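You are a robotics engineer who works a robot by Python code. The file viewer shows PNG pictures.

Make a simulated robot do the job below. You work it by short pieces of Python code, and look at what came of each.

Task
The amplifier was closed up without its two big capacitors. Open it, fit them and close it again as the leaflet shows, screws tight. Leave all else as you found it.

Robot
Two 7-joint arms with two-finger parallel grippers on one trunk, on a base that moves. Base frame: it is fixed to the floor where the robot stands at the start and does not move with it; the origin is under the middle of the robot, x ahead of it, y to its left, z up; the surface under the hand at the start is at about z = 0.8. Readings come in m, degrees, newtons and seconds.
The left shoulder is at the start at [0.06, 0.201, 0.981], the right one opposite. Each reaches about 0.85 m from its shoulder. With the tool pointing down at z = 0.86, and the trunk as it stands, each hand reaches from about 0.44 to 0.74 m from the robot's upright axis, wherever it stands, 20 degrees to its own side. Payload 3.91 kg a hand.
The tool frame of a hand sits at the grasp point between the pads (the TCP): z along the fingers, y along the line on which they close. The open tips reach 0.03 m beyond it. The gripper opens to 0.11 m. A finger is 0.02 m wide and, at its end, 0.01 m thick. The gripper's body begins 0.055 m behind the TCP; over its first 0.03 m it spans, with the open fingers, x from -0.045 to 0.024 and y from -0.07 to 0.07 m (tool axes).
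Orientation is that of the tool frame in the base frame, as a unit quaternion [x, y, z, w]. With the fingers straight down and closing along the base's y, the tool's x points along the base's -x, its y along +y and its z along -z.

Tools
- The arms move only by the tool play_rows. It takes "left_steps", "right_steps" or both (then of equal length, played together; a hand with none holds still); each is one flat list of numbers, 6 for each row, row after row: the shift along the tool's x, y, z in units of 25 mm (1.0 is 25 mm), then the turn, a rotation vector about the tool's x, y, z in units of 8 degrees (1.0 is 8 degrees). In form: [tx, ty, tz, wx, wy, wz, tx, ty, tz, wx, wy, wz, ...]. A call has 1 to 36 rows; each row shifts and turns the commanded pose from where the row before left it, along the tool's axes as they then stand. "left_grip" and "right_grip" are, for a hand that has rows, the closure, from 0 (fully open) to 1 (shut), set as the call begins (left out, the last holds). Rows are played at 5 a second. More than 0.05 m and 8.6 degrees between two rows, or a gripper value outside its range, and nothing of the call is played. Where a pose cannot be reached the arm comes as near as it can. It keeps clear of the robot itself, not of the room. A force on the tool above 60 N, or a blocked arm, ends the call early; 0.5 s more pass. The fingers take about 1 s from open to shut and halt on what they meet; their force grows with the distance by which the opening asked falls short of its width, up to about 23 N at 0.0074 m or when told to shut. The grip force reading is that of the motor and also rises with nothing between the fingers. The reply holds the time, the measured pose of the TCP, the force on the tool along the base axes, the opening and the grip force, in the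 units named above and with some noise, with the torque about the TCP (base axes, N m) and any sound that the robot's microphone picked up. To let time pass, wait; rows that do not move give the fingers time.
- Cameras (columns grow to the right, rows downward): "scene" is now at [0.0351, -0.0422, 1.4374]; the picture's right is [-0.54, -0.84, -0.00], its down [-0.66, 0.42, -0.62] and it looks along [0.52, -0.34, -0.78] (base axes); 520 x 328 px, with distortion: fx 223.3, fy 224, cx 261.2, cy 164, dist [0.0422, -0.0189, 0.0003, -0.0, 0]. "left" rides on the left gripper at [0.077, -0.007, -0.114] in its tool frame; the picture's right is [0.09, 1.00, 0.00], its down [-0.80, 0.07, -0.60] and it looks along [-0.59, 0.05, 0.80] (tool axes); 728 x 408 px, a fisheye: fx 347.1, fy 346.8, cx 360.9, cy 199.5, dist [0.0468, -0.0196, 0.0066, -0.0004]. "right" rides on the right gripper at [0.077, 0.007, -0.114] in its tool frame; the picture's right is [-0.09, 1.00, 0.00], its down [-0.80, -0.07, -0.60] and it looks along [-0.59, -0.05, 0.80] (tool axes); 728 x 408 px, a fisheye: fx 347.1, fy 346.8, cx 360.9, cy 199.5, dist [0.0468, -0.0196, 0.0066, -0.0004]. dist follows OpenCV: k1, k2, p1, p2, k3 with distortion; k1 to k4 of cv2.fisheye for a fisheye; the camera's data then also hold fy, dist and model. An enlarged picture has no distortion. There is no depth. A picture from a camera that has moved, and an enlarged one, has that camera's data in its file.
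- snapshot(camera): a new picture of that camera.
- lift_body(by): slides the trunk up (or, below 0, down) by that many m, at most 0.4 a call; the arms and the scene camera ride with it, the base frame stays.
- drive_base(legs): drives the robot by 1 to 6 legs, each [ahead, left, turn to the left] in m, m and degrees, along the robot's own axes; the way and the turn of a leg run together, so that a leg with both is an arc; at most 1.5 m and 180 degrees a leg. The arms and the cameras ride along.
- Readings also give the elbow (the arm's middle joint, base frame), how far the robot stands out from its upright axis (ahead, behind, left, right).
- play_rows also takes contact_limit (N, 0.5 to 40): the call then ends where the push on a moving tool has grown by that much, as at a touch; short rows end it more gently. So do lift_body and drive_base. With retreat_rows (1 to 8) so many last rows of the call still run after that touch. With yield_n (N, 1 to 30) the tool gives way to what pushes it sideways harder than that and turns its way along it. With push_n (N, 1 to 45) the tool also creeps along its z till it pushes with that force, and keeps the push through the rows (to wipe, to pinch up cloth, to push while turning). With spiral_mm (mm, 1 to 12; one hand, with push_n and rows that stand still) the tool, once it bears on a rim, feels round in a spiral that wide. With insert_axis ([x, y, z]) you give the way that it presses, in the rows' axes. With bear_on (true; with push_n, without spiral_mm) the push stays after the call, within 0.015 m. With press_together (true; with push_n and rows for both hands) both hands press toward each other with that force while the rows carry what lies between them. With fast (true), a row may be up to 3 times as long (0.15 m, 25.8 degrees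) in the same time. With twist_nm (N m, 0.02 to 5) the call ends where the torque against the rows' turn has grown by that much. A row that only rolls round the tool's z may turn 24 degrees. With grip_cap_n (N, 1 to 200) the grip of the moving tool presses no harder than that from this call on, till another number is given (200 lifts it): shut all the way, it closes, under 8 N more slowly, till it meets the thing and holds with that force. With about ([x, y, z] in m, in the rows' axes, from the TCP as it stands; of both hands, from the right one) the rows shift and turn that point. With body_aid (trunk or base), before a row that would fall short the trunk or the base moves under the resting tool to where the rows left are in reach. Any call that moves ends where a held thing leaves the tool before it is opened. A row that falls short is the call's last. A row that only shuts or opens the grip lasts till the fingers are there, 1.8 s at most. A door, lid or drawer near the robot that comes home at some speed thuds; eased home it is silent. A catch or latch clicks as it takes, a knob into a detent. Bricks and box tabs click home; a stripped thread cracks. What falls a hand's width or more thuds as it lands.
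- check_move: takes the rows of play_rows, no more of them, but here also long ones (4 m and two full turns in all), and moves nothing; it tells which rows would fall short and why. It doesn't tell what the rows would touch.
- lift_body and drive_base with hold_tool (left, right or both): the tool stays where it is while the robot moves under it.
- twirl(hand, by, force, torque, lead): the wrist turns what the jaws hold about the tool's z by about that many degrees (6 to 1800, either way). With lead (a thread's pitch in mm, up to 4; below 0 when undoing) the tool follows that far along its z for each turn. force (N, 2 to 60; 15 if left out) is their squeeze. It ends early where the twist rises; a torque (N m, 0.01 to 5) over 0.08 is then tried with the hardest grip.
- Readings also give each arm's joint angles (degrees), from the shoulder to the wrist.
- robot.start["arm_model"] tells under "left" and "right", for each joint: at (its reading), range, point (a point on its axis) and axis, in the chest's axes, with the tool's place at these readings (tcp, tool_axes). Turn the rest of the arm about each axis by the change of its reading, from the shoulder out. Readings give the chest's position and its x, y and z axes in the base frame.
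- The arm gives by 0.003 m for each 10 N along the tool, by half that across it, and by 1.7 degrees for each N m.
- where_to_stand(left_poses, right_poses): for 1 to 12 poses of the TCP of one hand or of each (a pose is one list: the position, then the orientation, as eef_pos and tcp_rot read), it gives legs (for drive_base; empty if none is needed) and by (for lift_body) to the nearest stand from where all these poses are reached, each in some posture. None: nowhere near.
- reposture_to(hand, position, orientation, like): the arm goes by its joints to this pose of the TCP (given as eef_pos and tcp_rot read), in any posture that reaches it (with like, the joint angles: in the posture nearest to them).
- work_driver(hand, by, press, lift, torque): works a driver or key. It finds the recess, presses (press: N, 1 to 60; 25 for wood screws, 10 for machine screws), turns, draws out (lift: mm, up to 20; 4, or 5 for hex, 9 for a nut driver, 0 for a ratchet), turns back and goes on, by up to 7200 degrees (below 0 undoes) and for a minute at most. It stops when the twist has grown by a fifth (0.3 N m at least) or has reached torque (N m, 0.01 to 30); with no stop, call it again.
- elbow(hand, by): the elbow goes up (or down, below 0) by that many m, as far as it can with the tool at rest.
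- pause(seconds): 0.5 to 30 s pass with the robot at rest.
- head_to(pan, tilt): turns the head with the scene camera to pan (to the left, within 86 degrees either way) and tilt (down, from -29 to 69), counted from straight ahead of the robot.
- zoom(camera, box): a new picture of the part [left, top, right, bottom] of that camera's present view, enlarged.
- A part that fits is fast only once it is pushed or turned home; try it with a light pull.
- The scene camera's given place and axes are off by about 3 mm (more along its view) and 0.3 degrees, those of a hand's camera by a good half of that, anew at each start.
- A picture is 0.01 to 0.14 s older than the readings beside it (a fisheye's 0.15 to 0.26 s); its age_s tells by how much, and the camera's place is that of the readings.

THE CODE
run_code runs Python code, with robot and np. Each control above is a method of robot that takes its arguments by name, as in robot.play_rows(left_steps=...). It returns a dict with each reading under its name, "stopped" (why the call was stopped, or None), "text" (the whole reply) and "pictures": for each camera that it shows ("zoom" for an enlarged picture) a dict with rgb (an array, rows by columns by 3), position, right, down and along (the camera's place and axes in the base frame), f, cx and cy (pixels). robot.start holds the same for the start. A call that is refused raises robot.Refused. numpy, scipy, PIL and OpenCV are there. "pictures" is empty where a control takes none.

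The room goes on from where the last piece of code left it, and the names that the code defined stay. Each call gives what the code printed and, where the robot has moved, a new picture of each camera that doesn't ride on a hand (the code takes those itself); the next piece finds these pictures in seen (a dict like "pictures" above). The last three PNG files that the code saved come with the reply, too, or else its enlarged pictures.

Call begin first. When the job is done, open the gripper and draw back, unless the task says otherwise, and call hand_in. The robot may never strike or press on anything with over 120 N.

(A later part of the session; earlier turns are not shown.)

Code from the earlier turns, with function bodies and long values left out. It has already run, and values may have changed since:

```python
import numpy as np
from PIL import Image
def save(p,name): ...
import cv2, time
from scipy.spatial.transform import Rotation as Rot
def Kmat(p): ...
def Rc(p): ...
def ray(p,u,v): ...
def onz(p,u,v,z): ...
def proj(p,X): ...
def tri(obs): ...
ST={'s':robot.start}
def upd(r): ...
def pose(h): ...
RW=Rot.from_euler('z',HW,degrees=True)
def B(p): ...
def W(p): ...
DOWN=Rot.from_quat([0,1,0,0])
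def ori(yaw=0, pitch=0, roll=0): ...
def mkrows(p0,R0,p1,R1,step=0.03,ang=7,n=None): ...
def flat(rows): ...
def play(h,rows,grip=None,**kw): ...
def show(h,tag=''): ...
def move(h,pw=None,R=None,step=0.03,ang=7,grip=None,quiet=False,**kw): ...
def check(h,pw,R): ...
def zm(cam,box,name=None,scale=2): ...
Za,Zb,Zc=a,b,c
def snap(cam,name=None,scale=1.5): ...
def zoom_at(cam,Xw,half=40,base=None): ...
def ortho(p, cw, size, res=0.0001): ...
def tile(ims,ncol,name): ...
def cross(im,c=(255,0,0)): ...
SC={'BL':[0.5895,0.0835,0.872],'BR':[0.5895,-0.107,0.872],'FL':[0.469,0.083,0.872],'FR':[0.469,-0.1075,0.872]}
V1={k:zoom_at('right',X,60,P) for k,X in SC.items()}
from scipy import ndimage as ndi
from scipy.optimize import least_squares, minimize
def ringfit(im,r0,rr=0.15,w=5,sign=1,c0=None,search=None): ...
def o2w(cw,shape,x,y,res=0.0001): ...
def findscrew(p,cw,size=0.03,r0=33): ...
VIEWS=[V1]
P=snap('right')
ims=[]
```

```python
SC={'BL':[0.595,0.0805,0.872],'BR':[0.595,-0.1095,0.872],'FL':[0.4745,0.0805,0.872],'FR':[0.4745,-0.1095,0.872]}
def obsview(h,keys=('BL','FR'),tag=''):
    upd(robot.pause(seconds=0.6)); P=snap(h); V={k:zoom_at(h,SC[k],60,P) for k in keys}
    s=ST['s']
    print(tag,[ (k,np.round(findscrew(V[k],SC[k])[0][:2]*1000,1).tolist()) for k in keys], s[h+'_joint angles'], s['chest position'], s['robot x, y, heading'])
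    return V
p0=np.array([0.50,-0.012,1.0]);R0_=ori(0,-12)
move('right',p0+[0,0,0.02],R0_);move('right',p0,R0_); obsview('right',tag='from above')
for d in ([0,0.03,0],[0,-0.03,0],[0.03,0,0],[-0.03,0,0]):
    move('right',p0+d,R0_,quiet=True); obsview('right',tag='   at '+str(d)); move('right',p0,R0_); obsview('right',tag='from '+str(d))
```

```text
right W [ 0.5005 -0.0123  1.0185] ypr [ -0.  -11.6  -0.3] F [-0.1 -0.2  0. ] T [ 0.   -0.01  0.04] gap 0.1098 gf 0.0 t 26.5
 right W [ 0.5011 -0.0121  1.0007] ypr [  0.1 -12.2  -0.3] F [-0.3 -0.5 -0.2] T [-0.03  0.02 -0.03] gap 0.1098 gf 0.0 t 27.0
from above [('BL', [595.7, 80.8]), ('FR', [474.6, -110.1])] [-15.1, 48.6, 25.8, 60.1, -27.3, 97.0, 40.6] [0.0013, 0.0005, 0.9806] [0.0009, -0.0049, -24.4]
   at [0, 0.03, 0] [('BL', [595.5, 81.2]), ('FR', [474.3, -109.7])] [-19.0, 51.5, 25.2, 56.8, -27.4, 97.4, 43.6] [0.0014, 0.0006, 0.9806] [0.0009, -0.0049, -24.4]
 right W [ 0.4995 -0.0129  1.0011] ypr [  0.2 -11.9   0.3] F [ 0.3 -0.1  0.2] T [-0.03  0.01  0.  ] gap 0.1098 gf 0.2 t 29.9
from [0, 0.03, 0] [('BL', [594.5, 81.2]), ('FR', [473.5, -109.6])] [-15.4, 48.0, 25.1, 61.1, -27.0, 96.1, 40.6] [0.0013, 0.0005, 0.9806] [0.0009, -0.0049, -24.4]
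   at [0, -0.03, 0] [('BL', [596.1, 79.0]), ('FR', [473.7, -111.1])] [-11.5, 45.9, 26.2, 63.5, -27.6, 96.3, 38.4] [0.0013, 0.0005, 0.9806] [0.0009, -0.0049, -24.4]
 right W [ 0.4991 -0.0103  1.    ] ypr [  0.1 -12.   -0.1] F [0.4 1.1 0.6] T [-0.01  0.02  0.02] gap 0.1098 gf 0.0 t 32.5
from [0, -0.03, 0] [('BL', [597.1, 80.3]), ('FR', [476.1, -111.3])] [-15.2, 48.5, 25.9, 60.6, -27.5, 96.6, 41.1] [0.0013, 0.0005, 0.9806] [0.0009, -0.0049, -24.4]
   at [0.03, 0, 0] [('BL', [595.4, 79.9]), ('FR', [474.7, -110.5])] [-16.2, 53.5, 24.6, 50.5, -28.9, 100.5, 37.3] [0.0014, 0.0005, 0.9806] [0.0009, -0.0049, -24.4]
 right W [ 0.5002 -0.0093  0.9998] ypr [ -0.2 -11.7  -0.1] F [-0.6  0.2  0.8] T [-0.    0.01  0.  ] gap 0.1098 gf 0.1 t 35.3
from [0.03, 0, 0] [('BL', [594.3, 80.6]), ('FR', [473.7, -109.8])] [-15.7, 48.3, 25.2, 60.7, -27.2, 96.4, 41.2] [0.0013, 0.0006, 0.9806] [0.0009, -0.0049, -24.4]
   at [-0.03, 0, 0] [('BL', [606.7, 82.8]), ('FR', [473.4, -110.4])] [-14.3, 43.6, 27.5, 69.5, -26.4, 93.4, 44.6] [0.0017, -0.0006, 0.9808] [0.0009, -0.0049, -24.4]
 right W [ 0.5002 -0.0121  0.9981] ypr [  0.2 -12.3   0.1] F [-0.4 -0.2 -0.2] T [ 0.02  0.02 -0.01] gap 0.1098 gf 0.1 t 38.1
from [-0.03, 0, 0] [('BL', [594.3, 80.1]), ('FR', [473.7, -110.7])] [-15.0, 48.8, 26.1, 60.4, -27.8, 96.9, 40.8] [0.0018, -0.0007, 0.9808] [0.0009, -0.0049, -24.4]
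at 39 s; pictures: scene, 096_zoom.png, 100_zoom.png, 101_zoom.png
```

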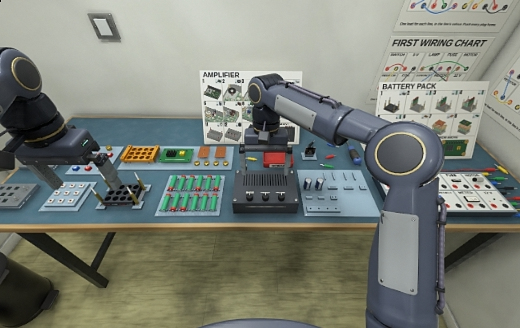

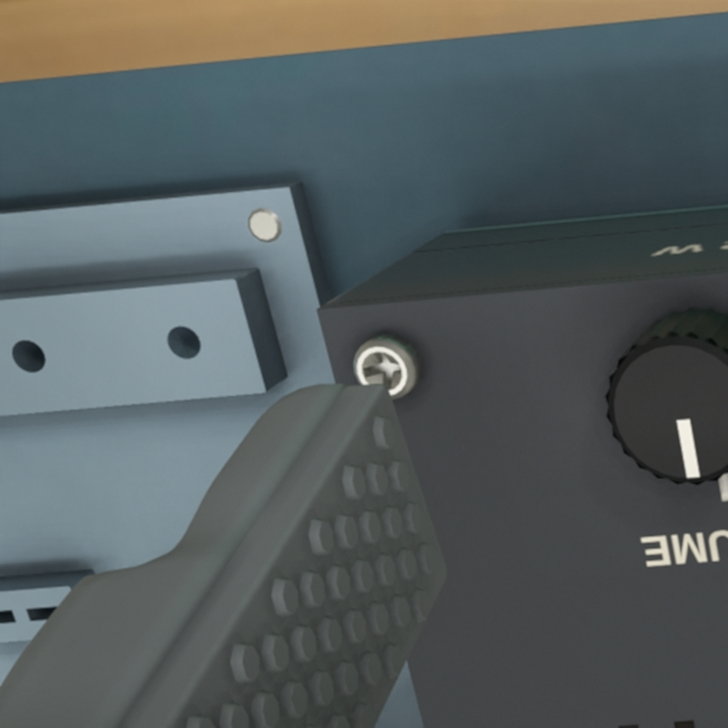

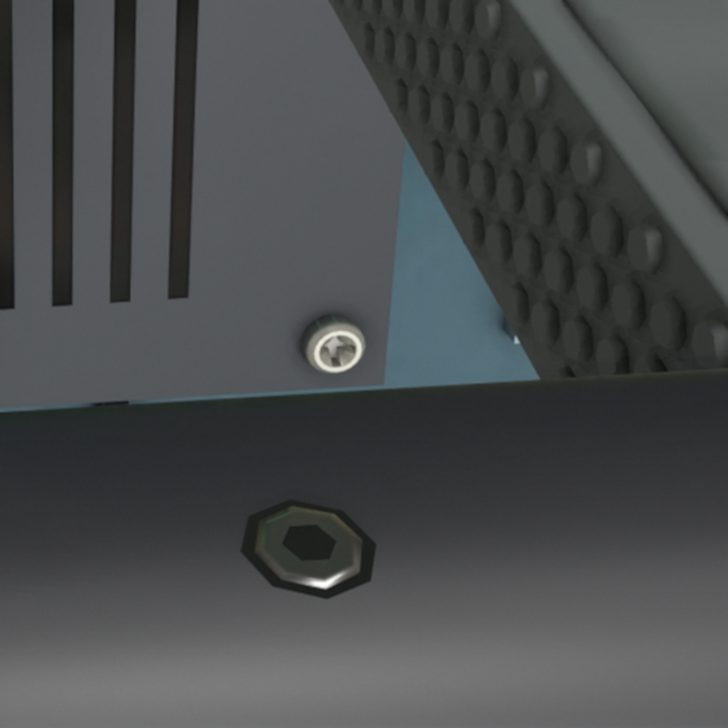

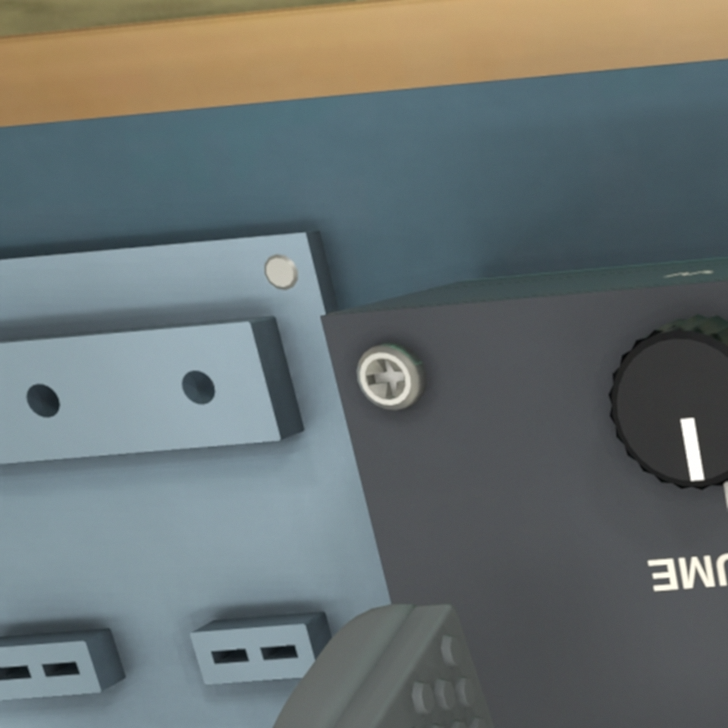

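```python
def getobs(h,keys=None):
    upd(robot.pause(seconds=0.5)); P=snap(h); out=[]
    for k in (keys or SC):
        u,v=proj(P,B(SC[k]))[0]
        if not(60<u<668 and 8<v<235): continue
        p=zoom_at(h,SC[k],60,P); X,rr,s,im=findscrew(p,SC[k],0.02)
        if s>0.8 and abs(rr-32.4)<1:
            o=np.array(p['position']);d=Rc(p).T@(B(X)-o);out.append((k,o,Rc(p),d/np.linalg.norm(d)))
    return out
OBS={'right':[],'left':[]}
for V in VIEWS:
    out=[]
    for k in SC:
        X,rr,s,im=findscrew(V[k],SC[k],0.02)
        if s>0.8 and abs(rr-32.4)<1:
            p=V[k];o=np.array(p['position']);d=Rc(p).T@(B(X)-o);out.append((k,o,Rc(p),d/np.linalg.norm(d)))
    OBS['right'].append(out)
plan=[([0.53,-0.015,1.03],ori(45,-5)),([0.535,-0.015,1.03],ori(90,-8)),([0.535,-0.015,1.03],ori(130,-8)),([0.535,-0.06,0.96],ori(90,0)),([0.52,-0.05,0.95],ori(45,0)),
([0.50,0.05,0.95],ori(0,0)),([0.52,-0.015,1.08],ori(0,0)),([0.52,0.03,0.96],ori(-45,0)),([0.535,-0.015,1.03],ori(-90,-8)),([0.535,0.04,0.96],ori(-90,0)),([0.535,-0.015,1.03],ori(-130,-8)),([0.535,-0.015,1.03],ori(-45,-5))]
for pw,R in plan:
    p0,R0=pose('right'); c=robot.check_move(right_steps=flat(mkrows(p0,R0,B(pw),R,0.04,8)))
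    if 'every row' not in c['text']: print('skip',pw,c['text']); continue
    move('right',pw,R); o=getobs('right'); OBS['right'].append(o); print([x[0] for x in o],ST['s']['right_joint angles'])
def calib(h):
    keys=list(SC)
    def res(q):
        dR=Rot.from_rotvec(q[:3]).as_matrix();dt=q[3:6];Xs=dict(zip(keys,q[6:18].reshape(4,3)));e=[]
        for i,view in enumerate(OBS[h]):
            n=q[18+6*i:24+6*i];nR=Rot.from_rotvec(n[:3]).as_matrix()
            for k,o,R,d in view:
                c=(R@nR@dR).T@(B(Xs[k])-(o+R@(dt+n[3:])));e+=list((c/np.linalg.norm(c)-d)/0.0005)
            e+=list(n[:3]/0.0025)+list(n[3:]/0.0006)
        e+=list(q[:3]/0.004)+list(q[3:6]/0.003)
        return np.array(e)
    q0=np.r_[np.zeros(6),np.ravel([SC[k] for k in keys]),np.zeros(6*len(OBS[h]))]
    o=least_squares(res,q0,x_scale=0.001);q=o.x;sd=np.sqrt(np.diag(np.linalg.inv(o.jac.T@o.jac)))
    print('rot deg',np.degrees(q[:3]),'+-',np.degrees(sd[:3]),'dt mm',q[3:6]*1000,'+-',sd[3:6]*1000,'rms',np.sqrt(np.mean(o.fun**2)));print(q[6:18].reshape(4,3),sd[6:9])
    n=q[18:].reshape(-1,6);print('noise',np.degrees(n[:,:3].std(0)),n[:,3:].std(0)*1000)
    return q[:6],dict(zip(keys,q[6:18].reshape(4,3)))
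CAL={};CAL['right'],SCr=calib('right')
```

```text
right W [ 0.5325 -0.0146  1.03  ] ypr [44.9 -5.1  0.2] F [ 0.5 -0.8  0.1] T [-0.    0.01  0.01] gap 0.1098 gf 0.1 t 40.4
['BL', 'BR', 'FL'] [-16.1, 50.1, 31.1, 53.6, -38.9, 99.8, -3.4]
 right W [ 0.535  -0.0155  1.0289] ypr [90.2 -7.9 -0. ] F [ 0.4 -0.1  0.3] T [ 0.02 -0.    0.01] gap 0.1098 gf 0.0 t 42.8
['BL', 'FL'] [-15.2, 51.4, 37.3, 54.9, -48.4, 101.3, -45.3]
 right W [ 0.5348 -0.0149  1.031 ] ypr [130.   -7.8   0. ] F [ 0.  -0.5 -0.5] T [ 0.03 -0.01 -0.02] gap 0.1098 gf 0.2 t 44.9
['FL', 'FR'] [-11.0, 49.8, 44.5, 60.9, -53.9, 97.3, -81.2]
 right W [ 0.5354 -0.0597  0.9605] ypr [89.9  0.3 -0.2] F [ 0.9 -0.6  0.8] T [-0.01 -0.02  0.05] gap 0.1098 gf 0.0 t 47.0
['BR', 'FR'] [-1.3, 47.4, 39.0, 71.6, -44.6, 83.9, -46.2]
 right W [ 0.5203 -0.0492  0.9514] ypr [45.  -0.1 -0.1] F [-0.   0.1  0.1] T [-0.02  0.   -0.03] gap 0.1098 gf 0.0 t 49.2
['BR'] [-5.7, 44.8, 31.2, 75.6, -39.4, 79.5, -1.3]
 right W [0.4981 0.0498 0.9482] ypr [ 0.3 -0.3 -0.3] F [ 0.7 -0.1 -0.4] T [-0.02 -0.03  0.02] gap 0.1098 gf 0.1 t 51.6
['FL', 'FR'] [-21.4, 50.1, 23.1, 70.2, -33.9, 78.7, 50.1]
 right W [ 0.5188 -0.0149  1.0796] ypr [-0.1  0.4  0.3] F [ 0.5 -0.4 -0.4] T [-0.    0.01  0.01] gap 0.1098 gf 0.2 t 53.6
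['BL', 'BR', 'FR'] [-19.9, 43.2, 24.9, 54.1, -32.2, 97.9, 39.4]
 right W [0.5221 0.0285 0.9619] ypr [-45.   -0.2  -0.3] F [ 0.3 -0.1  0.4] T [ 0.04 -0.02 -0.01] gap 0.1098 gf 0.0 t 55.9
[] [-23.8, 49.3, 14.2, 65.4, -27.3, 79.7, 87.3]
 right W [ 0.5318 -0.0156  1.0301] ypr [-90.1  -7.7   0.1] F [ 0.1  0.  -0.6] T [0.   0.   0.01] gap 0.1098 gf 0.2 t 58.2
['BR'] [-22.1, 41.4, 8.4, 62.0, -16.5, 83.2, 121.5]
 right W [0.5362 0.0412 0.9564] ypr [-90.1  -0.    0.2] F [ 0.   0.1 -0.2] T [-0.01 -0.02  0.  ] gap 0.1098 gf 0.1 t 59.8
['BL', 'FL'] [-27.9, 52.3, 6.7, 60.4, -22.5, 79.4, 129.1]
 right W [ 0.538  -0.0156  1.0313] ypr [-130.1   -8.    -0.3] F [0.5 0.4 0.4] T [0.01 0.02 0.  ] gap 0.1098 gf 0.0 t 62.0
['FL'] [-28.2, 39.5, -0.8, 65.1, -14.3, 77.7, 159.9]
 right W [ 0.5339 -0.0166  1.0326] ypr [-45.3  -5.1  -0.1] F [-0.2 -0.1  0.1] T [ 0.05  0.04 -0.01] gap 0.1098 gf 0.0 t 65.4
['BL', 'BR'] [-19.8, 45.7, 15.8, 55.6, -23.1, 92.1, 79.8]
rot deg [-0.1103  0.056  -0.181 ] +- [0.1145 0.1444 0.1761] dt mm [-0.7264 -0.6213  2.3424] +- [0.6426 1.119  1.6644] rms 0.3755564181061101
[[ 0.5961  0.0808  0.8682]
 [ 0.5969 -0.1109  0.8687]
 [ 0.4743  0.0803  0.8677]
 [ 0.4751 -0.1117  0.8681]] [0.0006 0.0006 0.0021]
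noise [0.0591 0.0801 0.0472] [0.2733 0.2331 0.4295]
at 66 s; pictures: scene, 177_zoom.png, 178_zoom.png, 179_zoom.png
```

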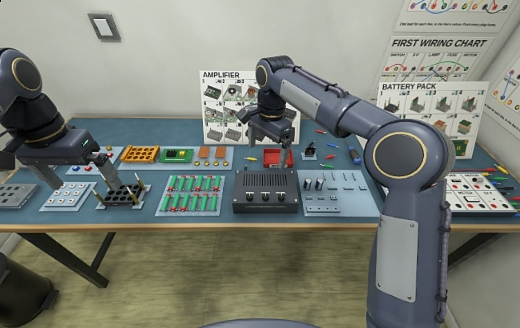

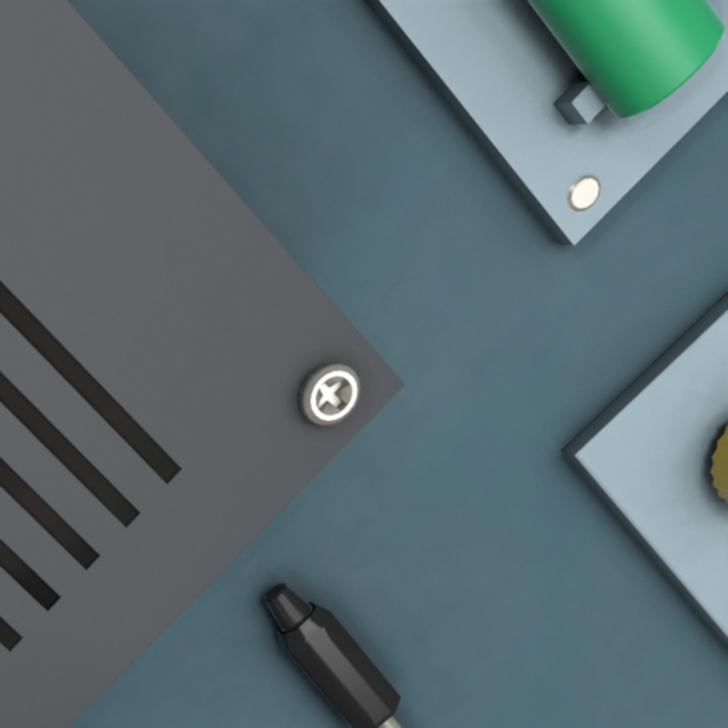

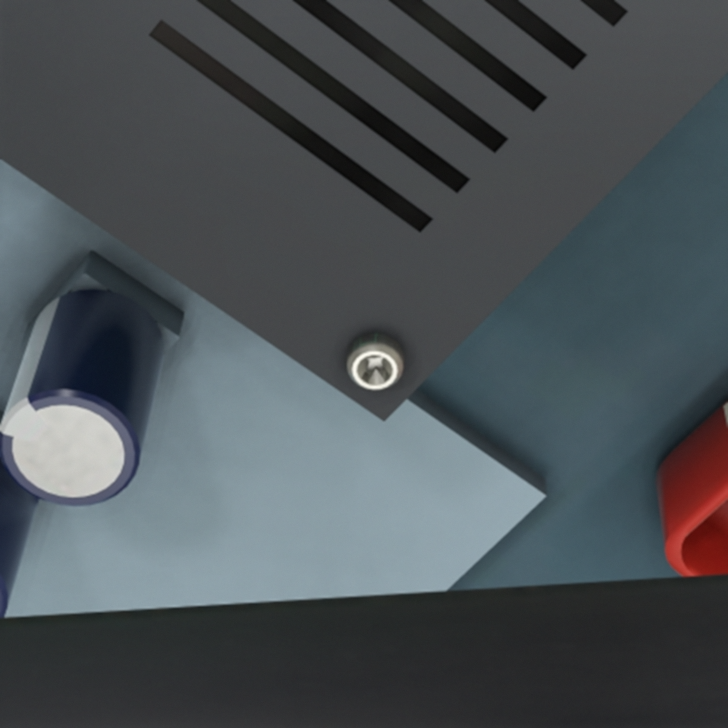

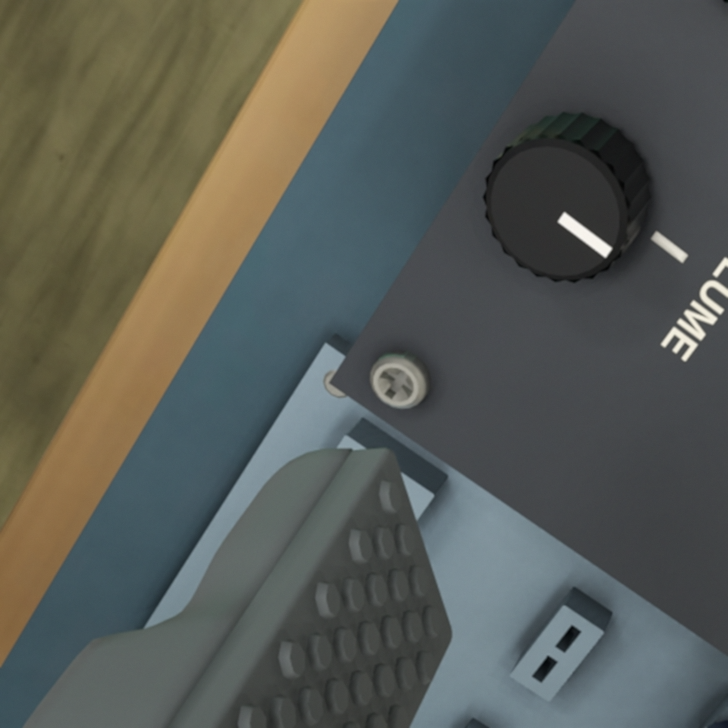

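```python
def grip(h,gap=None,c=None,n=1,**kw):
    if c is None: c=1-gap/0.11
    return play(h,[[0]*6]*n,grip=float(np.clip(c,0,1)),**kw)
def toolcam(p,h):
    # the picture's camera data in the tool frame
    q=dict(p);pp,R=pose(h)
    q['position']=R.inv().apply(np.array(p['position'])-pp)
    for k in('right','down','along'): q[k]=R.inv().apply(p[k])
    return q
move('right',[0.53,-0.30,0.95],ori(0,0))
FT={'right':[],'left':[]}
def fingerpics(h):
    ims=[]
    for g in (0.11,0.06,0.01):
        grip(h,g); upd(robot.pause(seconds=0.5)); P=snap(h); T=toolcam(P,h); gap=ST['s'][h+'_finger_gap']; print(gap,T['position'],T['right'],T['down'],T['along'])
        for sg in (-1,1):
            u,v=proj(T,[0,sg*gap/2,0.03])[0]
            p=zm(h,[u-30,v-30,u+30,v+30]); t=toolcam(p,h); FT[h].append((gap,sg,t))
            im=p['rgb'].copy()
            for x in(-0.01,0,0.01):
                a,b=proj(t,[x,sg*gap/2,0.03])[0]; cv2.circle(im,(int(a),int(b)),3,(255,0,0),-1)
            ims.append(im[114:614,114:614])
    tile([ims[i] for i in(0,2,4,1,3,5)],3,'t.png')
fingerpics('right')
```

```text
right W [ 0.5309 -0.2987  0.9489] ypr [-0.1  0.  -0.1] F [ 0.3 -0.3  0.8] T [ 0.    0.01 -0.02] gap 0.1098 gf 0.1 t 69.0
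0.1098 [ 0.0779  0.006  -0.1141] [-0.0854  0.9964  0.0003] [-0.8009 -0.0685 -0.595 ] [-0.5928 -0.0511  0.8038]
0.0593 [ 0.0789  0.0054 -0.1133] [-0.0852  0.9964  0.0009] [-0.801  -0.068  -0.5948] [-0.5926 -0.0514  0.8039]
0.01 [ 0.0774  0.0061 -0.1124] [-0.0883  0.9961  0.0032] [-0.7997 -0.0691 -0.5963] [-0.5938 -0.0553  0.8027]
at 73 s; pictures: scene, t.png
```

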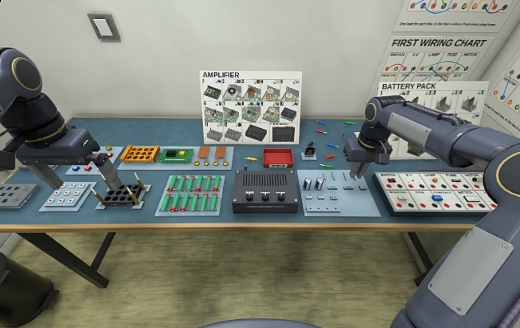

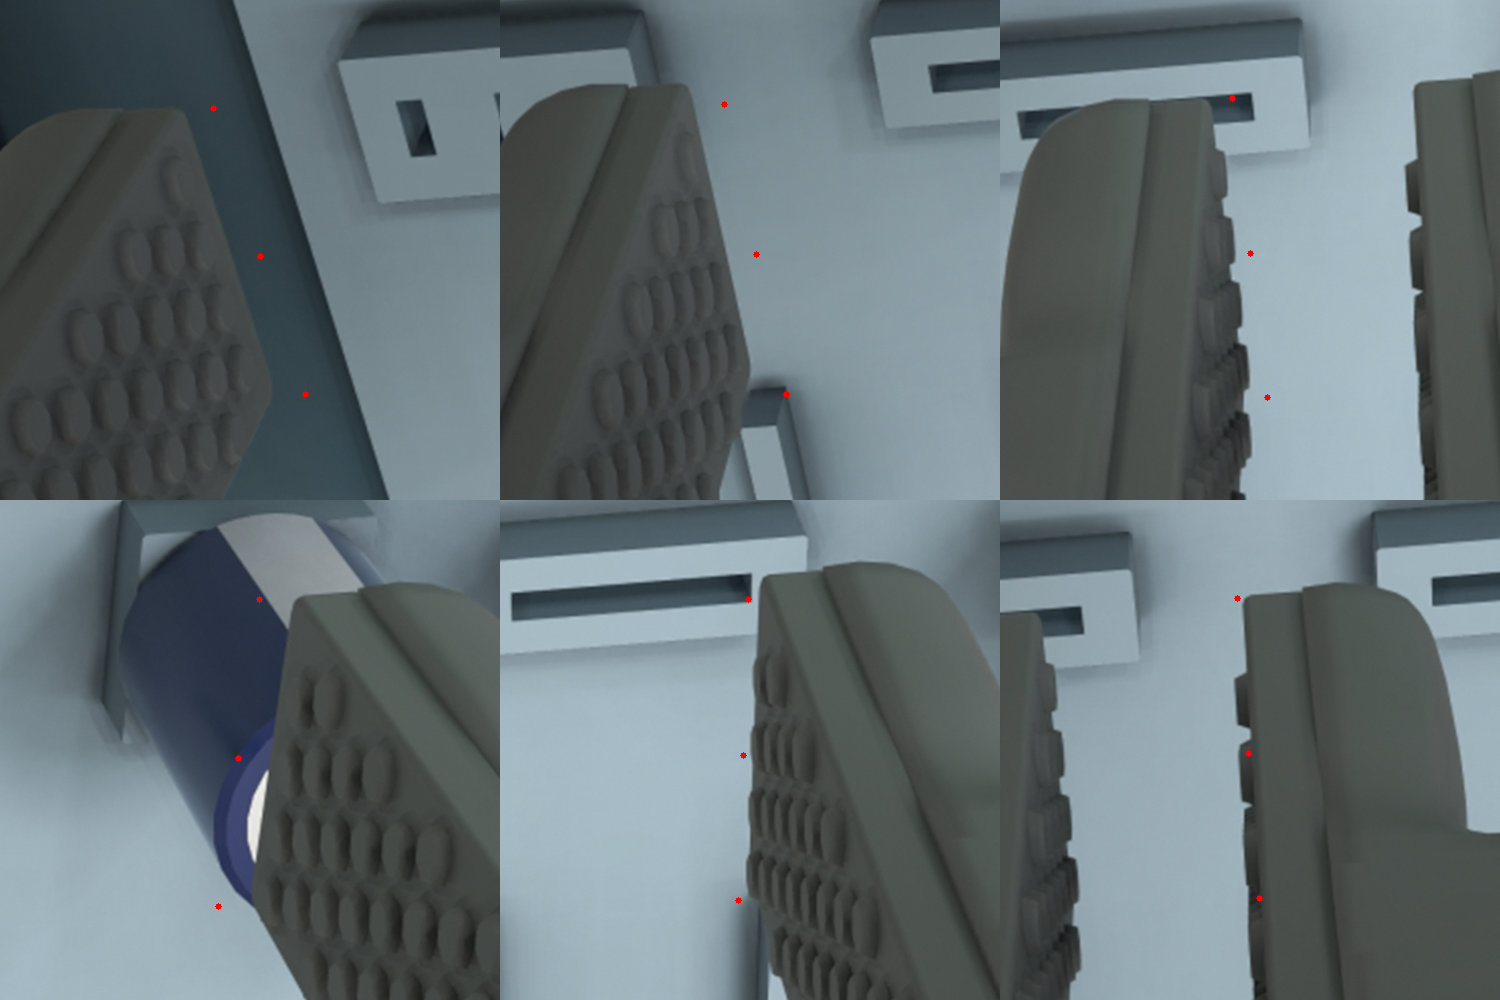

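```python
A=[];Cc=[]
for i in range(10):
    upd(robot.pause(seconds=0.5)); P=snap('right'); p,R=pose('right')
    Rcam=Rot.from_matrix(Rc(P))
    if i==0: Rr,Rcr=R,Rcam
    print(p,np.round((Rr.inv()*R).as_rotvec(degrees=True),2),P['position'],np.round((Rcr.inv()*Rcam).as_rotvec(degrees=True),2),ST['s']['right_joint angles'])
```

```text
[ 0.3613 -0.4907  0.9505] [0. 0. 0.] [ 0.2931 -0.4532  1.0628] [0. 0. 0.] [15.7, 31.5, 18.7, 77.0, -30.9, 75.1, 9.0]
[ 0.3613 -0.4907  0.9505] [0. 0. 0.] [ 0.2931 -0.4532  1.0628] [ 0.  0. -0.] [15.7, 31.5, 18.7, 77.0, -30.9, 75.1, 9.0]
[ 0.3613 -0.4907  0.9505] [0. 0. 0.] [ 0.2931 -0.4532  1.0628] [ 0.  0. -0.] [15.7, 31.5, 18.7, 77.0, -30.9, 75.1, 9.0]
[ 0.3613 -0.4907  0.9505] [0. 0. 0.] [ 0.2931 -0.4532  1.0628] [ 0.  0. -0.] [15.7, 31.5, 18.7, 77.0, -30.9, 75.1, 9.0]
[ 0.3613 -0.4907  0.9505] [0. 0. 0.] [ 0.2931 -0.4532  1.0628] [-0.  0. -0.] [15.7, 31.5, 18.7, 77.0, -30.9, 75.1, 9.0]
[ 0.3613 -0.4907  0.9505] [0. 0. 0.] [ 0.2931 -0.4532  1.0628] [ 0.  0. -0.] [15.7, 31.5, 18.7, 77.0, -30.9, 75.1, 9.0]
[ 0.3613 -0.4907  0.9505] [0. 0. 0.] [ 0.2931 -0.4532  1.0628] [0. 0. 0.] [15.7, 31.5, 18.7, 77.0, -30.9, 75.1, 9.0]
[ 0.3613 -0.4907  0.9505] [0. 0. 0.] [ 0.2931 -0.4532  1.0628] [ 0.  0. -0.] [15.7, 31.5, 18.7, 77.0, -30.9, 75.1, 9.0]
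[ 0.3613 -0.4907  0.9505] [0. 0. 0.] [ 0.2931 -0.4532  1.0628] [ 0.  0. -0.] [15.7, 31.5, 18.7, 77.0, -30.9, 75.1, 9.0]
[ 0.3613 -0.4907  0.9505] [0. 0. 0.] [ 0.2931 -0.4532  1.0628] [ 0.  0. -0.] [15.7, 31.5, 18.7, 77.0, -30.9, 75.1, 9.0]
at 79 s; pictures: scene
```

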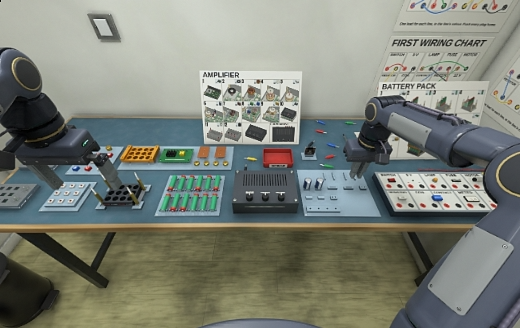

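```python
move('right',[0.50,-0.09,0.95],ori(0,0))
def probe(tag):
    upd(robot.pause(seconds=0.5)); P=snap('right'); p,R=pose('right'); T=toolcam(P,'right')
    z=zoom_at('right',SCr['FR'],40,P); X,rr,s,im=findscrew(z,SCr['FR'],0.02)
    uv=proj(P,B(X))[0]
    e=(RW.inv()*R*DOWN.inv()).as_euler('ZYX',degrees=True)
    print(tag,'eef',np.round(W(p)*1000,1),np.round(e,2),'cam',np.round(W(P['position'])*1000,1),'tc',np.round(T['position']*1000,1),'scr',np.round(X[:2]*1000,1),'uv',np.round(uv,2),round(s,2),ST['s']['right_joint angles'])
probe('start')
for i in range(4):
    play('right',[[0]*6]); probe('zero')
for i in range(4):
    play('right',[[0,0.04,0,0,0,0]]); probe('y+1 ')
for i in range(4):
    play('right',[[0,-0.04,0,0,0,0]]); probe('y-1 ')
```

```text
right W [ 0.4988 -0.0914  0.9487] ypr [0.  0.1 0. ] F [-0.2 -0.4  0. ] T [0. 0. 0.] gap 0.01 gf 0.1 t 81.1
start eef [498.9 -91.5 948.6] [ 0.03 -0.11  0.02] cam [ 420.5  -83.9 1060.8] tc [  78.1    7.7 -112.3] scr [ 473.7 -110.1] uv [323.06  74.42] 0.99 [-5.1, 36.7, 23.3, 84.4, -33.5, 73.5, 38.4]
zero eef [498.9 -91.5 948.6] [ 0.03 -0.11  0.02] cam [ 420.5  -83.9 1060.8] tc [  78.1    7.7 -112.3] scr [ 473.6 -110.1] uv [323.06  74.38] 0.99 [-5.1, 36.7, 23.3, 84.4, -33.5, 73.5, 38.4]
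zero eef [498.9 -91.5 948.6] [ 0.03 -0.11  0.02] cam [ 420.5  -83.9 1060.8] tc [  78.1    7.7 -112.3] scr [ 473.6 -110.1] uv [323.06  74.38] 0.99 [-5.1, 36.7, 23.3, 84.4, -33.5, 73.5, 38.4]
zero eef [498.9 -91.5 948.6] [ 0.03 -0.11  0.02] cam [ 420.5  -83.9 1060.8] tc [  78.1    7.7 -112.3] scr [ 473.6 -110.1] uv [323.07  74.38] 0.99 [-5.1, 36.7, 23.3, 84.4, -33.5, 73.5, 38.4]
zero eef [498.9 -91.5 948.6] [ 0.03 -0.11  0.02] cam [ 420.5  -83.9 1060.8] tc [  78.1    7.7 -112.3] scr [ 473.6 -110.1] uv [323.03  74.38] 0.99 [-5.1, 36.7, 23.3, 84.4, -33.5, 73.5, 38.4]
y+1  eef [498.8 -91.  949. ] [ 0.03 -0.11  0.02] cam [ 420.4  -83.5 1061.2] tc [  78.2    7.6 -112.3] scr [ 473.6 -110.2] uv [322.26  74.37] 0.98 [-5.2, 36.7, 23.3, 84.4, -33.5, 73.5, 38.4]
y+1  eef [498.2 -89.4 949.2] [ 0.03 -0.11  0.02] cam [ 420.9  -83.  1061.6] tc [  77.1    6.4 -112.5] scr [ 474.  -111.7] uv [319.66  74.62] 0.99 [-5.4, 36.8, 23.3, 84.2, -33.5, 73.6, 38.6]
y+1  eef [498.6 -88.8 949.3] [ 0.03 -0.11  0.02] cam [ 420.9  -82.6 1061.9] tc [  77.5    6.2 -112.7] scr [ 474.8 -111.6] uv [318.68  75.15] 0.99 [-5.5, 36.9, 23.3, 84.3, -33.5, 73.5, 38.6]
y+1  eef [498.2 -88.3 948. ] [ 0.03 -0.11  0.02] cam [ 420.   -81.3 1061.1] tc [  78.     7.1 -113.2] scr [ 474.7 -112.1] uv [316.11  77.49] 0.99 [-5.6, 36.9, 23.3, 84.5, -33.5, 73.3, 38.9]
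y-1  eef [497.5 -88.9 948.4] [ 0.03 -0.11  0.02] cam [ 421.8  -81.6 1060.8] tc [  75.4    7.4 -112.5] scr [ 475.6 -110.9] uv [317.88  75.56] 0.99 [-5.5, 36.9, 23.3, 84.3, -33.5, 73.5, 38.7]
y-1  eef [498.5 -89.8 948.2] [ 0.03 -0.11  0.02] cam [ 421.1  -83.6 1062.6] tc [  77.2    6.2 -114.5] scr [ 475.1 -111.6] uv [320.69  75.18] 0.99 [-5.4, 36.8, 23.3, 84.4, -33.4, 73.5, 38.5]
y-1  eef [498.1 -91.5 948. ] [ 0.03 -0.11  0.02] cam [ 420.8  -84.5 1061.9] tc [  77.1    7.1 -114. ] scr [ 474.7 -110.7] uv [323.38  74.85] 0.99 [-5.2, 36.6, 23.2, 84.5, -33.4, 73.5, 38.3]
y-1  eef [498.9 -92.6 950.2] [ 0.03 -0.11  0.02] cam [ 421.9  -85.5 1062.6] tc [  76.8    7.1 -112.5] scr [ 475.5 -110.8] uv [324.97  73.43] 0.98 [-5.1, 36.7, 23.2, 84.4, -33.4, 73.5, 38.2]
at 93 s; pictures: scene, 262_zoom.png, 266_zoom.png, 270_zoom.png
```

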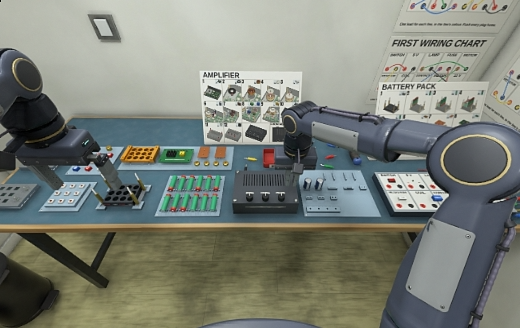

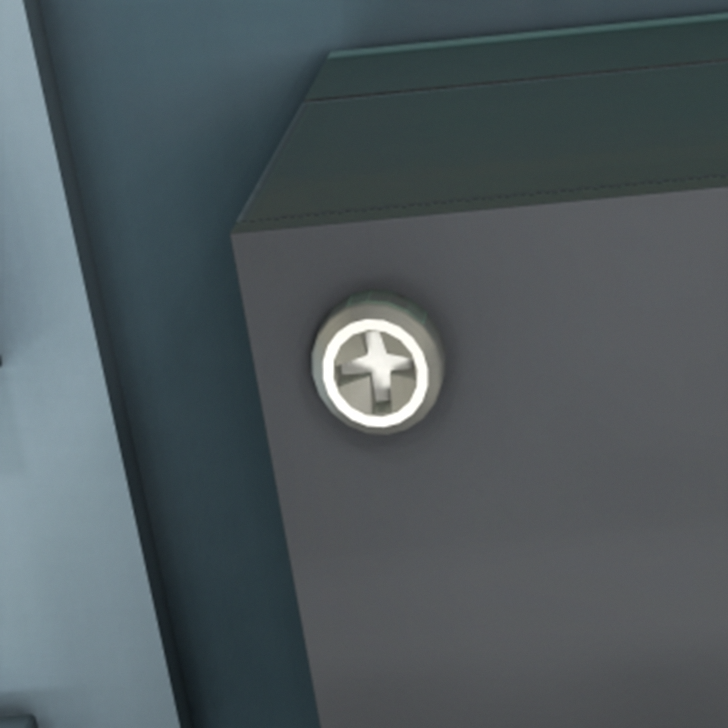

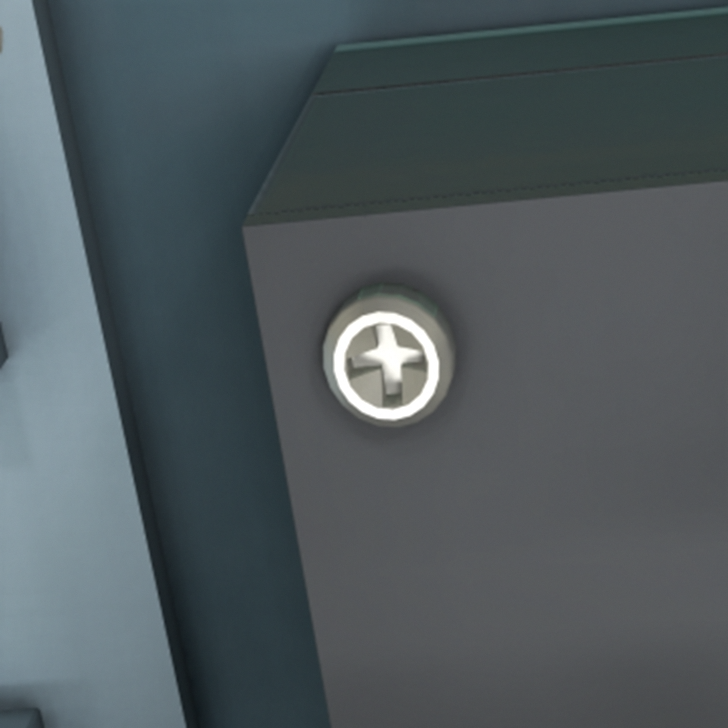

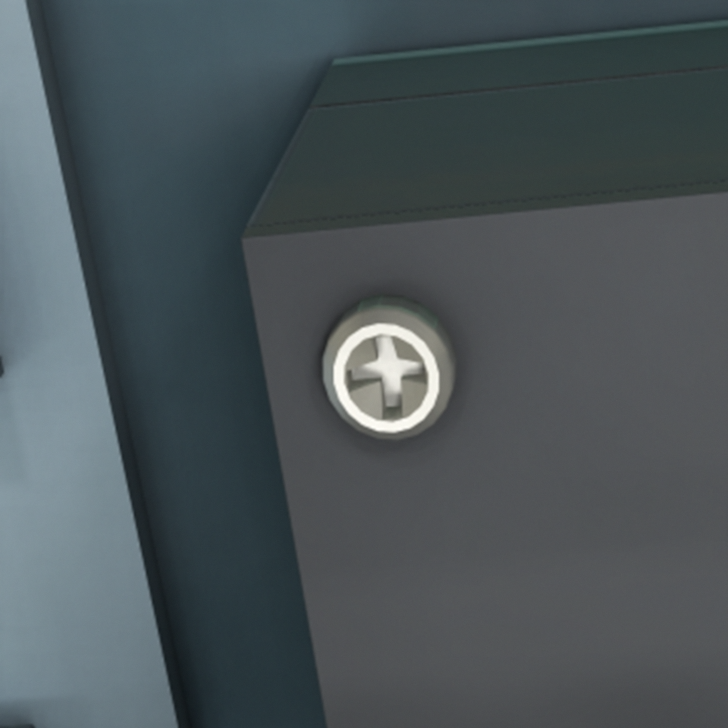

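```python
def orthon(M):
    U,_,Vt=np.linalg.svd(M);return U@Vt
NOM={'right':(np.array([0.077,0.007,-0.114]),orthon(np.array([[-0.0872,0.9962,0.0],[-0.80,-0.070,-0.596],[-0.5937,-0.052,0.803]]).T)),
     'left':(np.array([0.077,-0.007,-0.114]),orthon(np.array([[0.0872,0.9962,0.0],[-0.80,0.070,-0.596],[-0.5937,0.052,0.803]]).T))}
MNT=dict(NOM)
def fixcam(p,h):
    if h not in MNT: return p
    q=dict(p);pp,R=pose(h);t,M=MNT[h];Rm=R.as_matrix()@M
    assert np.linalg.norm(Rm-Rc(p))<0.03 and np.linalg.norm(pp+R.apply(t)-p['position'])<0.008,(Rm,Rc(p),pp+R.apply(t),p['position'])
    q['position']=pp+R.apply(t);q['right'],q['down'],q['along']=Rm.T;q['tcp']=(pp,R);q['hand']=h
    return q
def wr(p,name,scale):
    im=Image.fromarray(p['rgb']); im.resize((int(im.width*scale),int(im.height*scale)),Image.LANCZOS).save(name)
def snap(cam,name=None,scale=1.5):
    p=fixcam(robot.snapshot(camera=cam)['pictures'][cam],cam)
    if name: wr(p,name,scale)
    return p
def zm(cam,box,name=None,scale=1.5):
    p=fixcam(robot.zoom(camera=cam,box=[float(b) for b in box])['pictures']['zoom'],cam)
    if name: wr(p,name,scale)
    return p
def camdir(p,u,v):
    return Rc(p).T@ray(p,u,v)[1]
SC={k:v.copy() for k,v in SCr.items()}
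def getobs(h):
    upd(robot.pause(seconds=0.5)); P=snap(h); out=[]
    for k in SC:
        u,v=proj(P,B(SC[k]))[0]
        if not(60<u<668 and 8<v<235): continue
        p=zoom_at(h,SC[k],45,P); X,rr,s,im=findscrew(p,SC[k],0.02)
        if s>0.8 and abs(rr-32.9)<1.2:
            d=Rc(p).T@(B(X)-p['position']);out.append((k,d/np.linalg.norm(d)))
    return (pose(h),out)
OB2={'right':[],'left':[]}
grip('right',0.11)
plan=[([0.50,-0.012,1.0],ori(0,-12)),([0.56,-0.012,0.98],ori(0,15)),([0.53,-0.015,1.03],ori(45,-5)),([0.535,-0.015,1.03],ori(90,-15)),([0.535,-0.015,1.03],ori(130,-8)),([0.535,-0.06,0.96],ori(90,0)),([0.535,0.06,0.94],ori(90,0)),([0.50,-0.10,0.93],ori(45,0)),
([0.50,0.05,0.94],ori(0,0)),([0.60,-0.09,0.93],ori(0,0)),([0.50,-0.012,1.08],ori(0,-5)),([0.50,-0.01,0.97],ori(0,-20,15)),([0.50,-0.01,0.97],ori(0,-20,-15)),([0.535,-0.015,1.03],ori(-90,-15)),([0.535,0.04,0.96],ori(-90,0)),([0.535,-0.10,0.94],ori(-90,0)),([0.535,-0.015,1.03],ori(-130,-12)),([0.535,-0.015,1.03],ori(-45,-10))]
def runplan(h,plan):
  for pw,R in plan:
    p0,R0=pose(h); c=robot.check_move(**{h+'_steps':flat(mkrows(p0,R0,B(pw),R,0.04,8))})
    if 'every row' not in c['text']: print('skip',pw,c['text']); continue
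    move(h,pw,R,quiet=True); o=getobs(h); OB2[h].append(o); print([x[0] for x in o[1]],end=' ')
runplan('right',plan)
FP={'right':[]}
for (gap,sg,t),near,far in zip(FT['right'],[(183,108),(294,96),(187,84),(262,75),(208,98),(245,95)],[(273,390),(252,390),(250,372),None,None,None]):
    FP['right'].append((gap,sg,1,camdir(t,near[0]+114,near[1]+114)))
    if far: FP['right'].append((gap,sg,-1,camdir(t,far[0]+114,far[1]+114)))
def calib(h,useF=True):
    keys=list(SC);t0,M0=NOM[h]
    def res(q):
        M=M0@Rot.from_rotvec(q[:3]).as_matrix();t=t0+q[3:6];Xs=dict(zip(keys,q[6:18].reshape(4,3)));e=[]
        for i,((pp,R),view) in enumerate(OB2[h]):
            n=q[21+6*i:27+6*i];Rn=R*Rot.from_rotvec(n[:3])
            for k,d in view:
                c=M.T@(Rn.inv().apply(B(Xs[k])-pp-n[3:])-t);e+=list((c/np.linalg.norm(c)-d)/0.0004)
            e+=list(n[:3]/0.0007)+list(n[3:]/0.00015)
        w,dl,zt=q[18:21]
        if useF:
          for gap,sg,sx,d in FP.get(h,[]):
            c=M.T@(np.array([sx*w,sg*(gap/2+dl),zt])-t);e+=list((c/np.linalg.norm(c)-d)/0.002)
        e+=list(q[:3]/0.006)+list(q[3:6]/0.003)+[(w-0.01)/0.001,dl/0.002,(zt-0.03)/0.002]
        return np.array(e)
    q0=np.r_[np.zeros(6),np.ravel([SC[k] for k in keys]),0.01,0,0.03,np.zeros(6*len(OB2[h]))]
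    o=least_squares(res,q0,x_scale=0.001);q=o.x;sd=np.sqrt(np.diag(np.linalg.inv(o.jac.T@o.jac)))
    print('\nrot deg',np.degrees(q[:3]),'+-',np.degrees(sd[:3]),'dt mm',q[3:6]*1000,'+-',sd[3:6]*1000,'rms',np.sqrt(np.mean(o.fun**2)),'finger',q[18:21]);print(q[6:18].reshape(4,3),sd[6:9])
    n=q[21:].reshape(-1,6);print('noise',np.degrees(n[:,:3].std(0)),n[:,3:].std(0)*1000)
    return (t0+q[3:6],M0@Rot.from_rotvec(q[:3]).as_matrix()),dict(zip(keys,q[6:18].reshape(4,3)))
calib('right',False); mr,SCr=calib('right')
```

```text
['BL', 'FL', 'FR'] ['BL', 'BR'] ['BL', 'BR', 'FL'] ['BL', 'BR', 'FL'] ['FL', 'FR'] ['BR', 'FR'] ['BL', 'FL'] [] ['BL', 'FL'] ['BL', 'BR'] ['BL', 'BR', 'FL', 'FR'] ['FL', 'FR'] ['FL', 'FR'] ['BR', 'FL'] ['BL', 'FL'] ['BR'] ['FL'] ['BL', 'BR'] 
rot deg [-0.0436  0.0161  0.0328] +- [0.0438 0.0442 0.0495] dt mm [-0.2307 -0.9263  2.6695] +- [0.1988 0.2138 0.3143] rms 1.1386049179179738 finger [ 0.01 -0.    0.03]
[[ 0.596   0.0809  0.869 ]
 [ 0.5969 -0.1109  0.8679]
 [ 0.4744  0.0808  0.8684]
 [ 0.4747 -0.1113  0.8676]] [0.0001 0.0001 0.0003]
noise [0.033  0.0594 0.0291] [0.3106 0.2431 0.1881]

rot deg [-0.038   0.0324  0.0359] +- [0.0432 0.0391 0.0456] dt mm [-0.2566 -1.0199  2.6569] +- [0.1928 0.1725 0.3113] rms 1.0817918134373863 finger [0.0096 0.001  0.0306]
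[[ 0.596   0.0809  0.869 ]
 [ 0.5969 -0.1109  0.8679]
 [ 0.4744  0.0808  0.8684]
 [ 0.4747 -0.1113  0.8676]] [0.0001 0.0001 0.0003]
noise [0.0332 0.0594 0.0292] [0.3125 0.241  0.1874]
at 135 s; pictures: scene, 388_zoom.png, 389_zoom.png, 390_zoom.png
```

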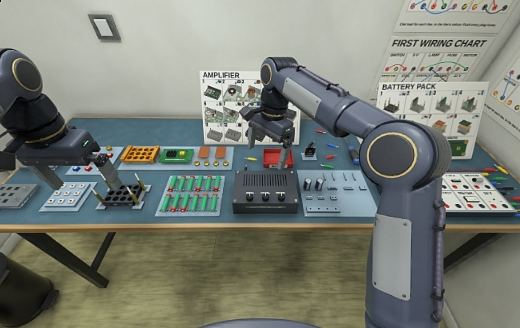

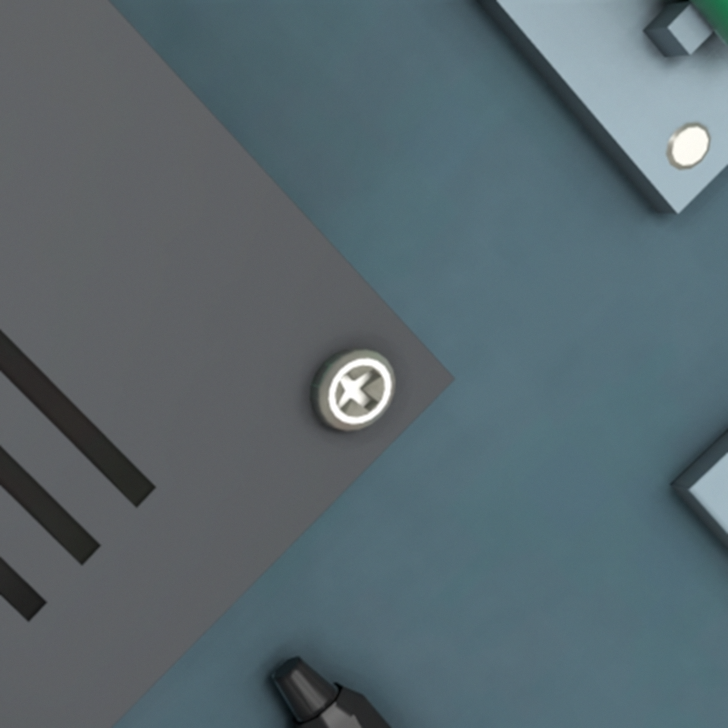

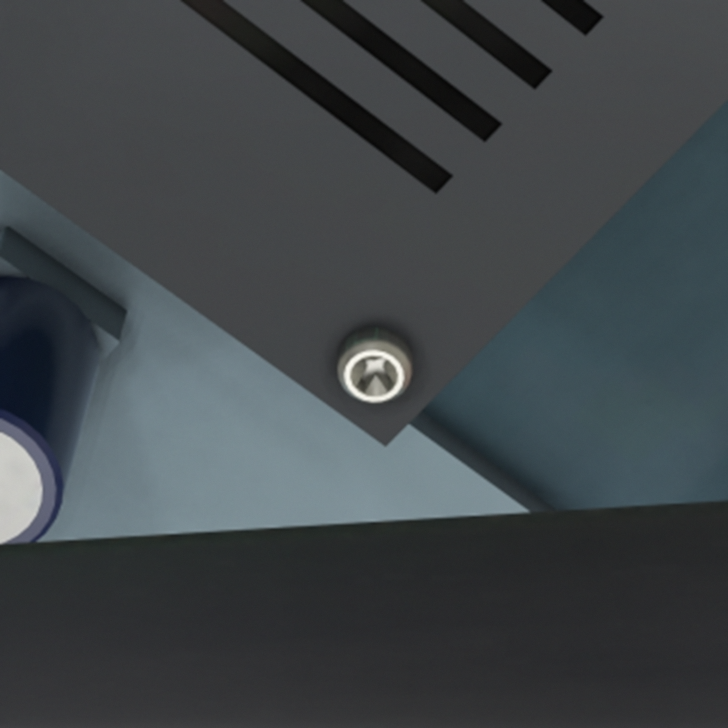

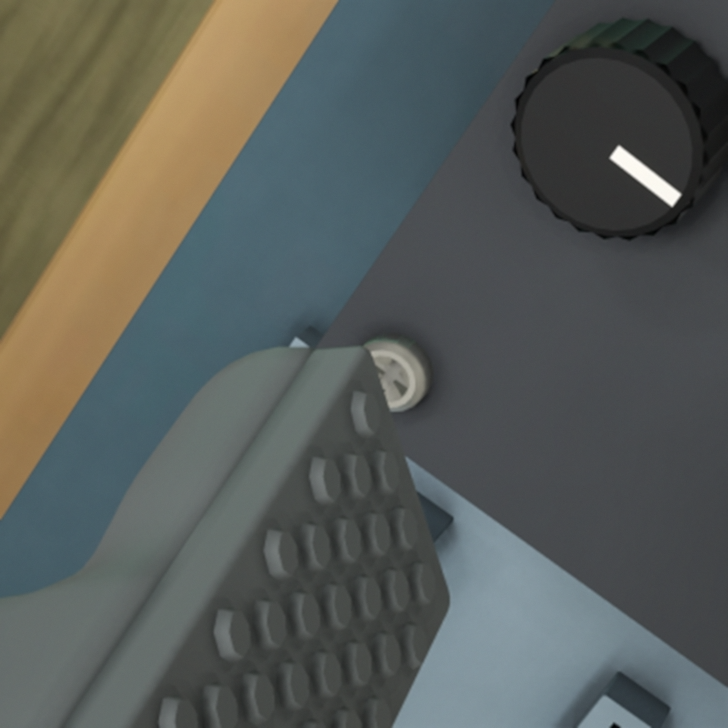

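```python
MNT['right']=mr; SC={k:v.copy() for k,v in SCr.items()}
move('right',[0.45,-0.42,1.05],ori(0,0))
move('left',[0.48,0.05,1.05],ori(0,-5))
planL=[([p[0],-0.03-p[1],p[2]],None) for p,_ in plan]
angs=[(0,-12,0),(0,15,0),(45,-5,0),(90,-15,0),(130,-8,0),(90,0,0),(90,0,0),(45,0,0),(0,0,0),(0,0,0),(0,-5,0),(0,-20,15),(0,-20,-15),(-90,-15,0),(-90,0,0),(-90,0,0),(-130,-12,0),(-45,-10,0)]
planL=[(p,ori(-a[0],a[1],-a[2])) for (p,_),a in zip(planL,angs)]
runplan('left',planL)
ml,SCl=calib('left',False); MNT['left']=ml
move('left',[0.45,0.42,1.05],ori(0,0))
S2=snap('scene')
Image.fromarray(ortho(S2,[0.72,0.0,0.8],(0.7,2.2),0.0015)).save('t.png')
```

```text
right W [ 0.4466 -0.4175  1.051 ] ypr [-0.1  0.2 -0.2] F [ 0.1 -1.4 -0.3] T [-0.    0.05 -0.01] gap 0.11 gf 0.1 t 139.0
 left W [0.4805 0.0459 1.0512] ypr [ 0.3 -4.7  0. ] F [-0.9 -1.  -0.8] T [-0.   -0.01  0.02] gap 0.1099 gf 0.0 t 141.9
['FL', 'FR'] ['BL', 'BR'] ['BL', 'BR'] ['BL', 'BR'] ['FL'] ['BL', 'FL'] ['BR'] ['BL'] ['FL', 'FR'] ['BL', 'BR'] ['BL', 'BR', 'FL', 'FR'] ['FL', 'FR'] ['FL', 'FR'] ['BL', 'FL', 'FR'] ['BR', 'FR'] ['BL', 'FL'] ['FR'] ['BL', 'BR'] 
rot deg [ 0.3482  0.3081 -0.3004] +- [0.047  0.0445 0.0485] dt mm [-2.0116 -0.1189 -0.3717] +- [0.2109 0.2192 0.3126] rms 0.9185144038042011 finger [0.01 0.   0.03]
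[[ 0.5953  0.0814  0.8677]
 [ 0.5969 -0.1107  0.8682]
 [ 0.4731  0.0801  0.8683]
 [ 0.4748 -0.112   0.8688]] [0.0001 0.0001 0.0004]
noise [0.0388 0.0297 0.028 ] [0.1666 0.1929 0.1709]
 left W [0.4515 0.42   1.0494] ypr [-0.1 -0.   0.1] F [ 0.2 -0.9 -0.3] T [-0.01 -0.02 -0.02] gap 0.1099 gf 0.1 t 187.7
at 188 s; pictures: scene, t.png
```

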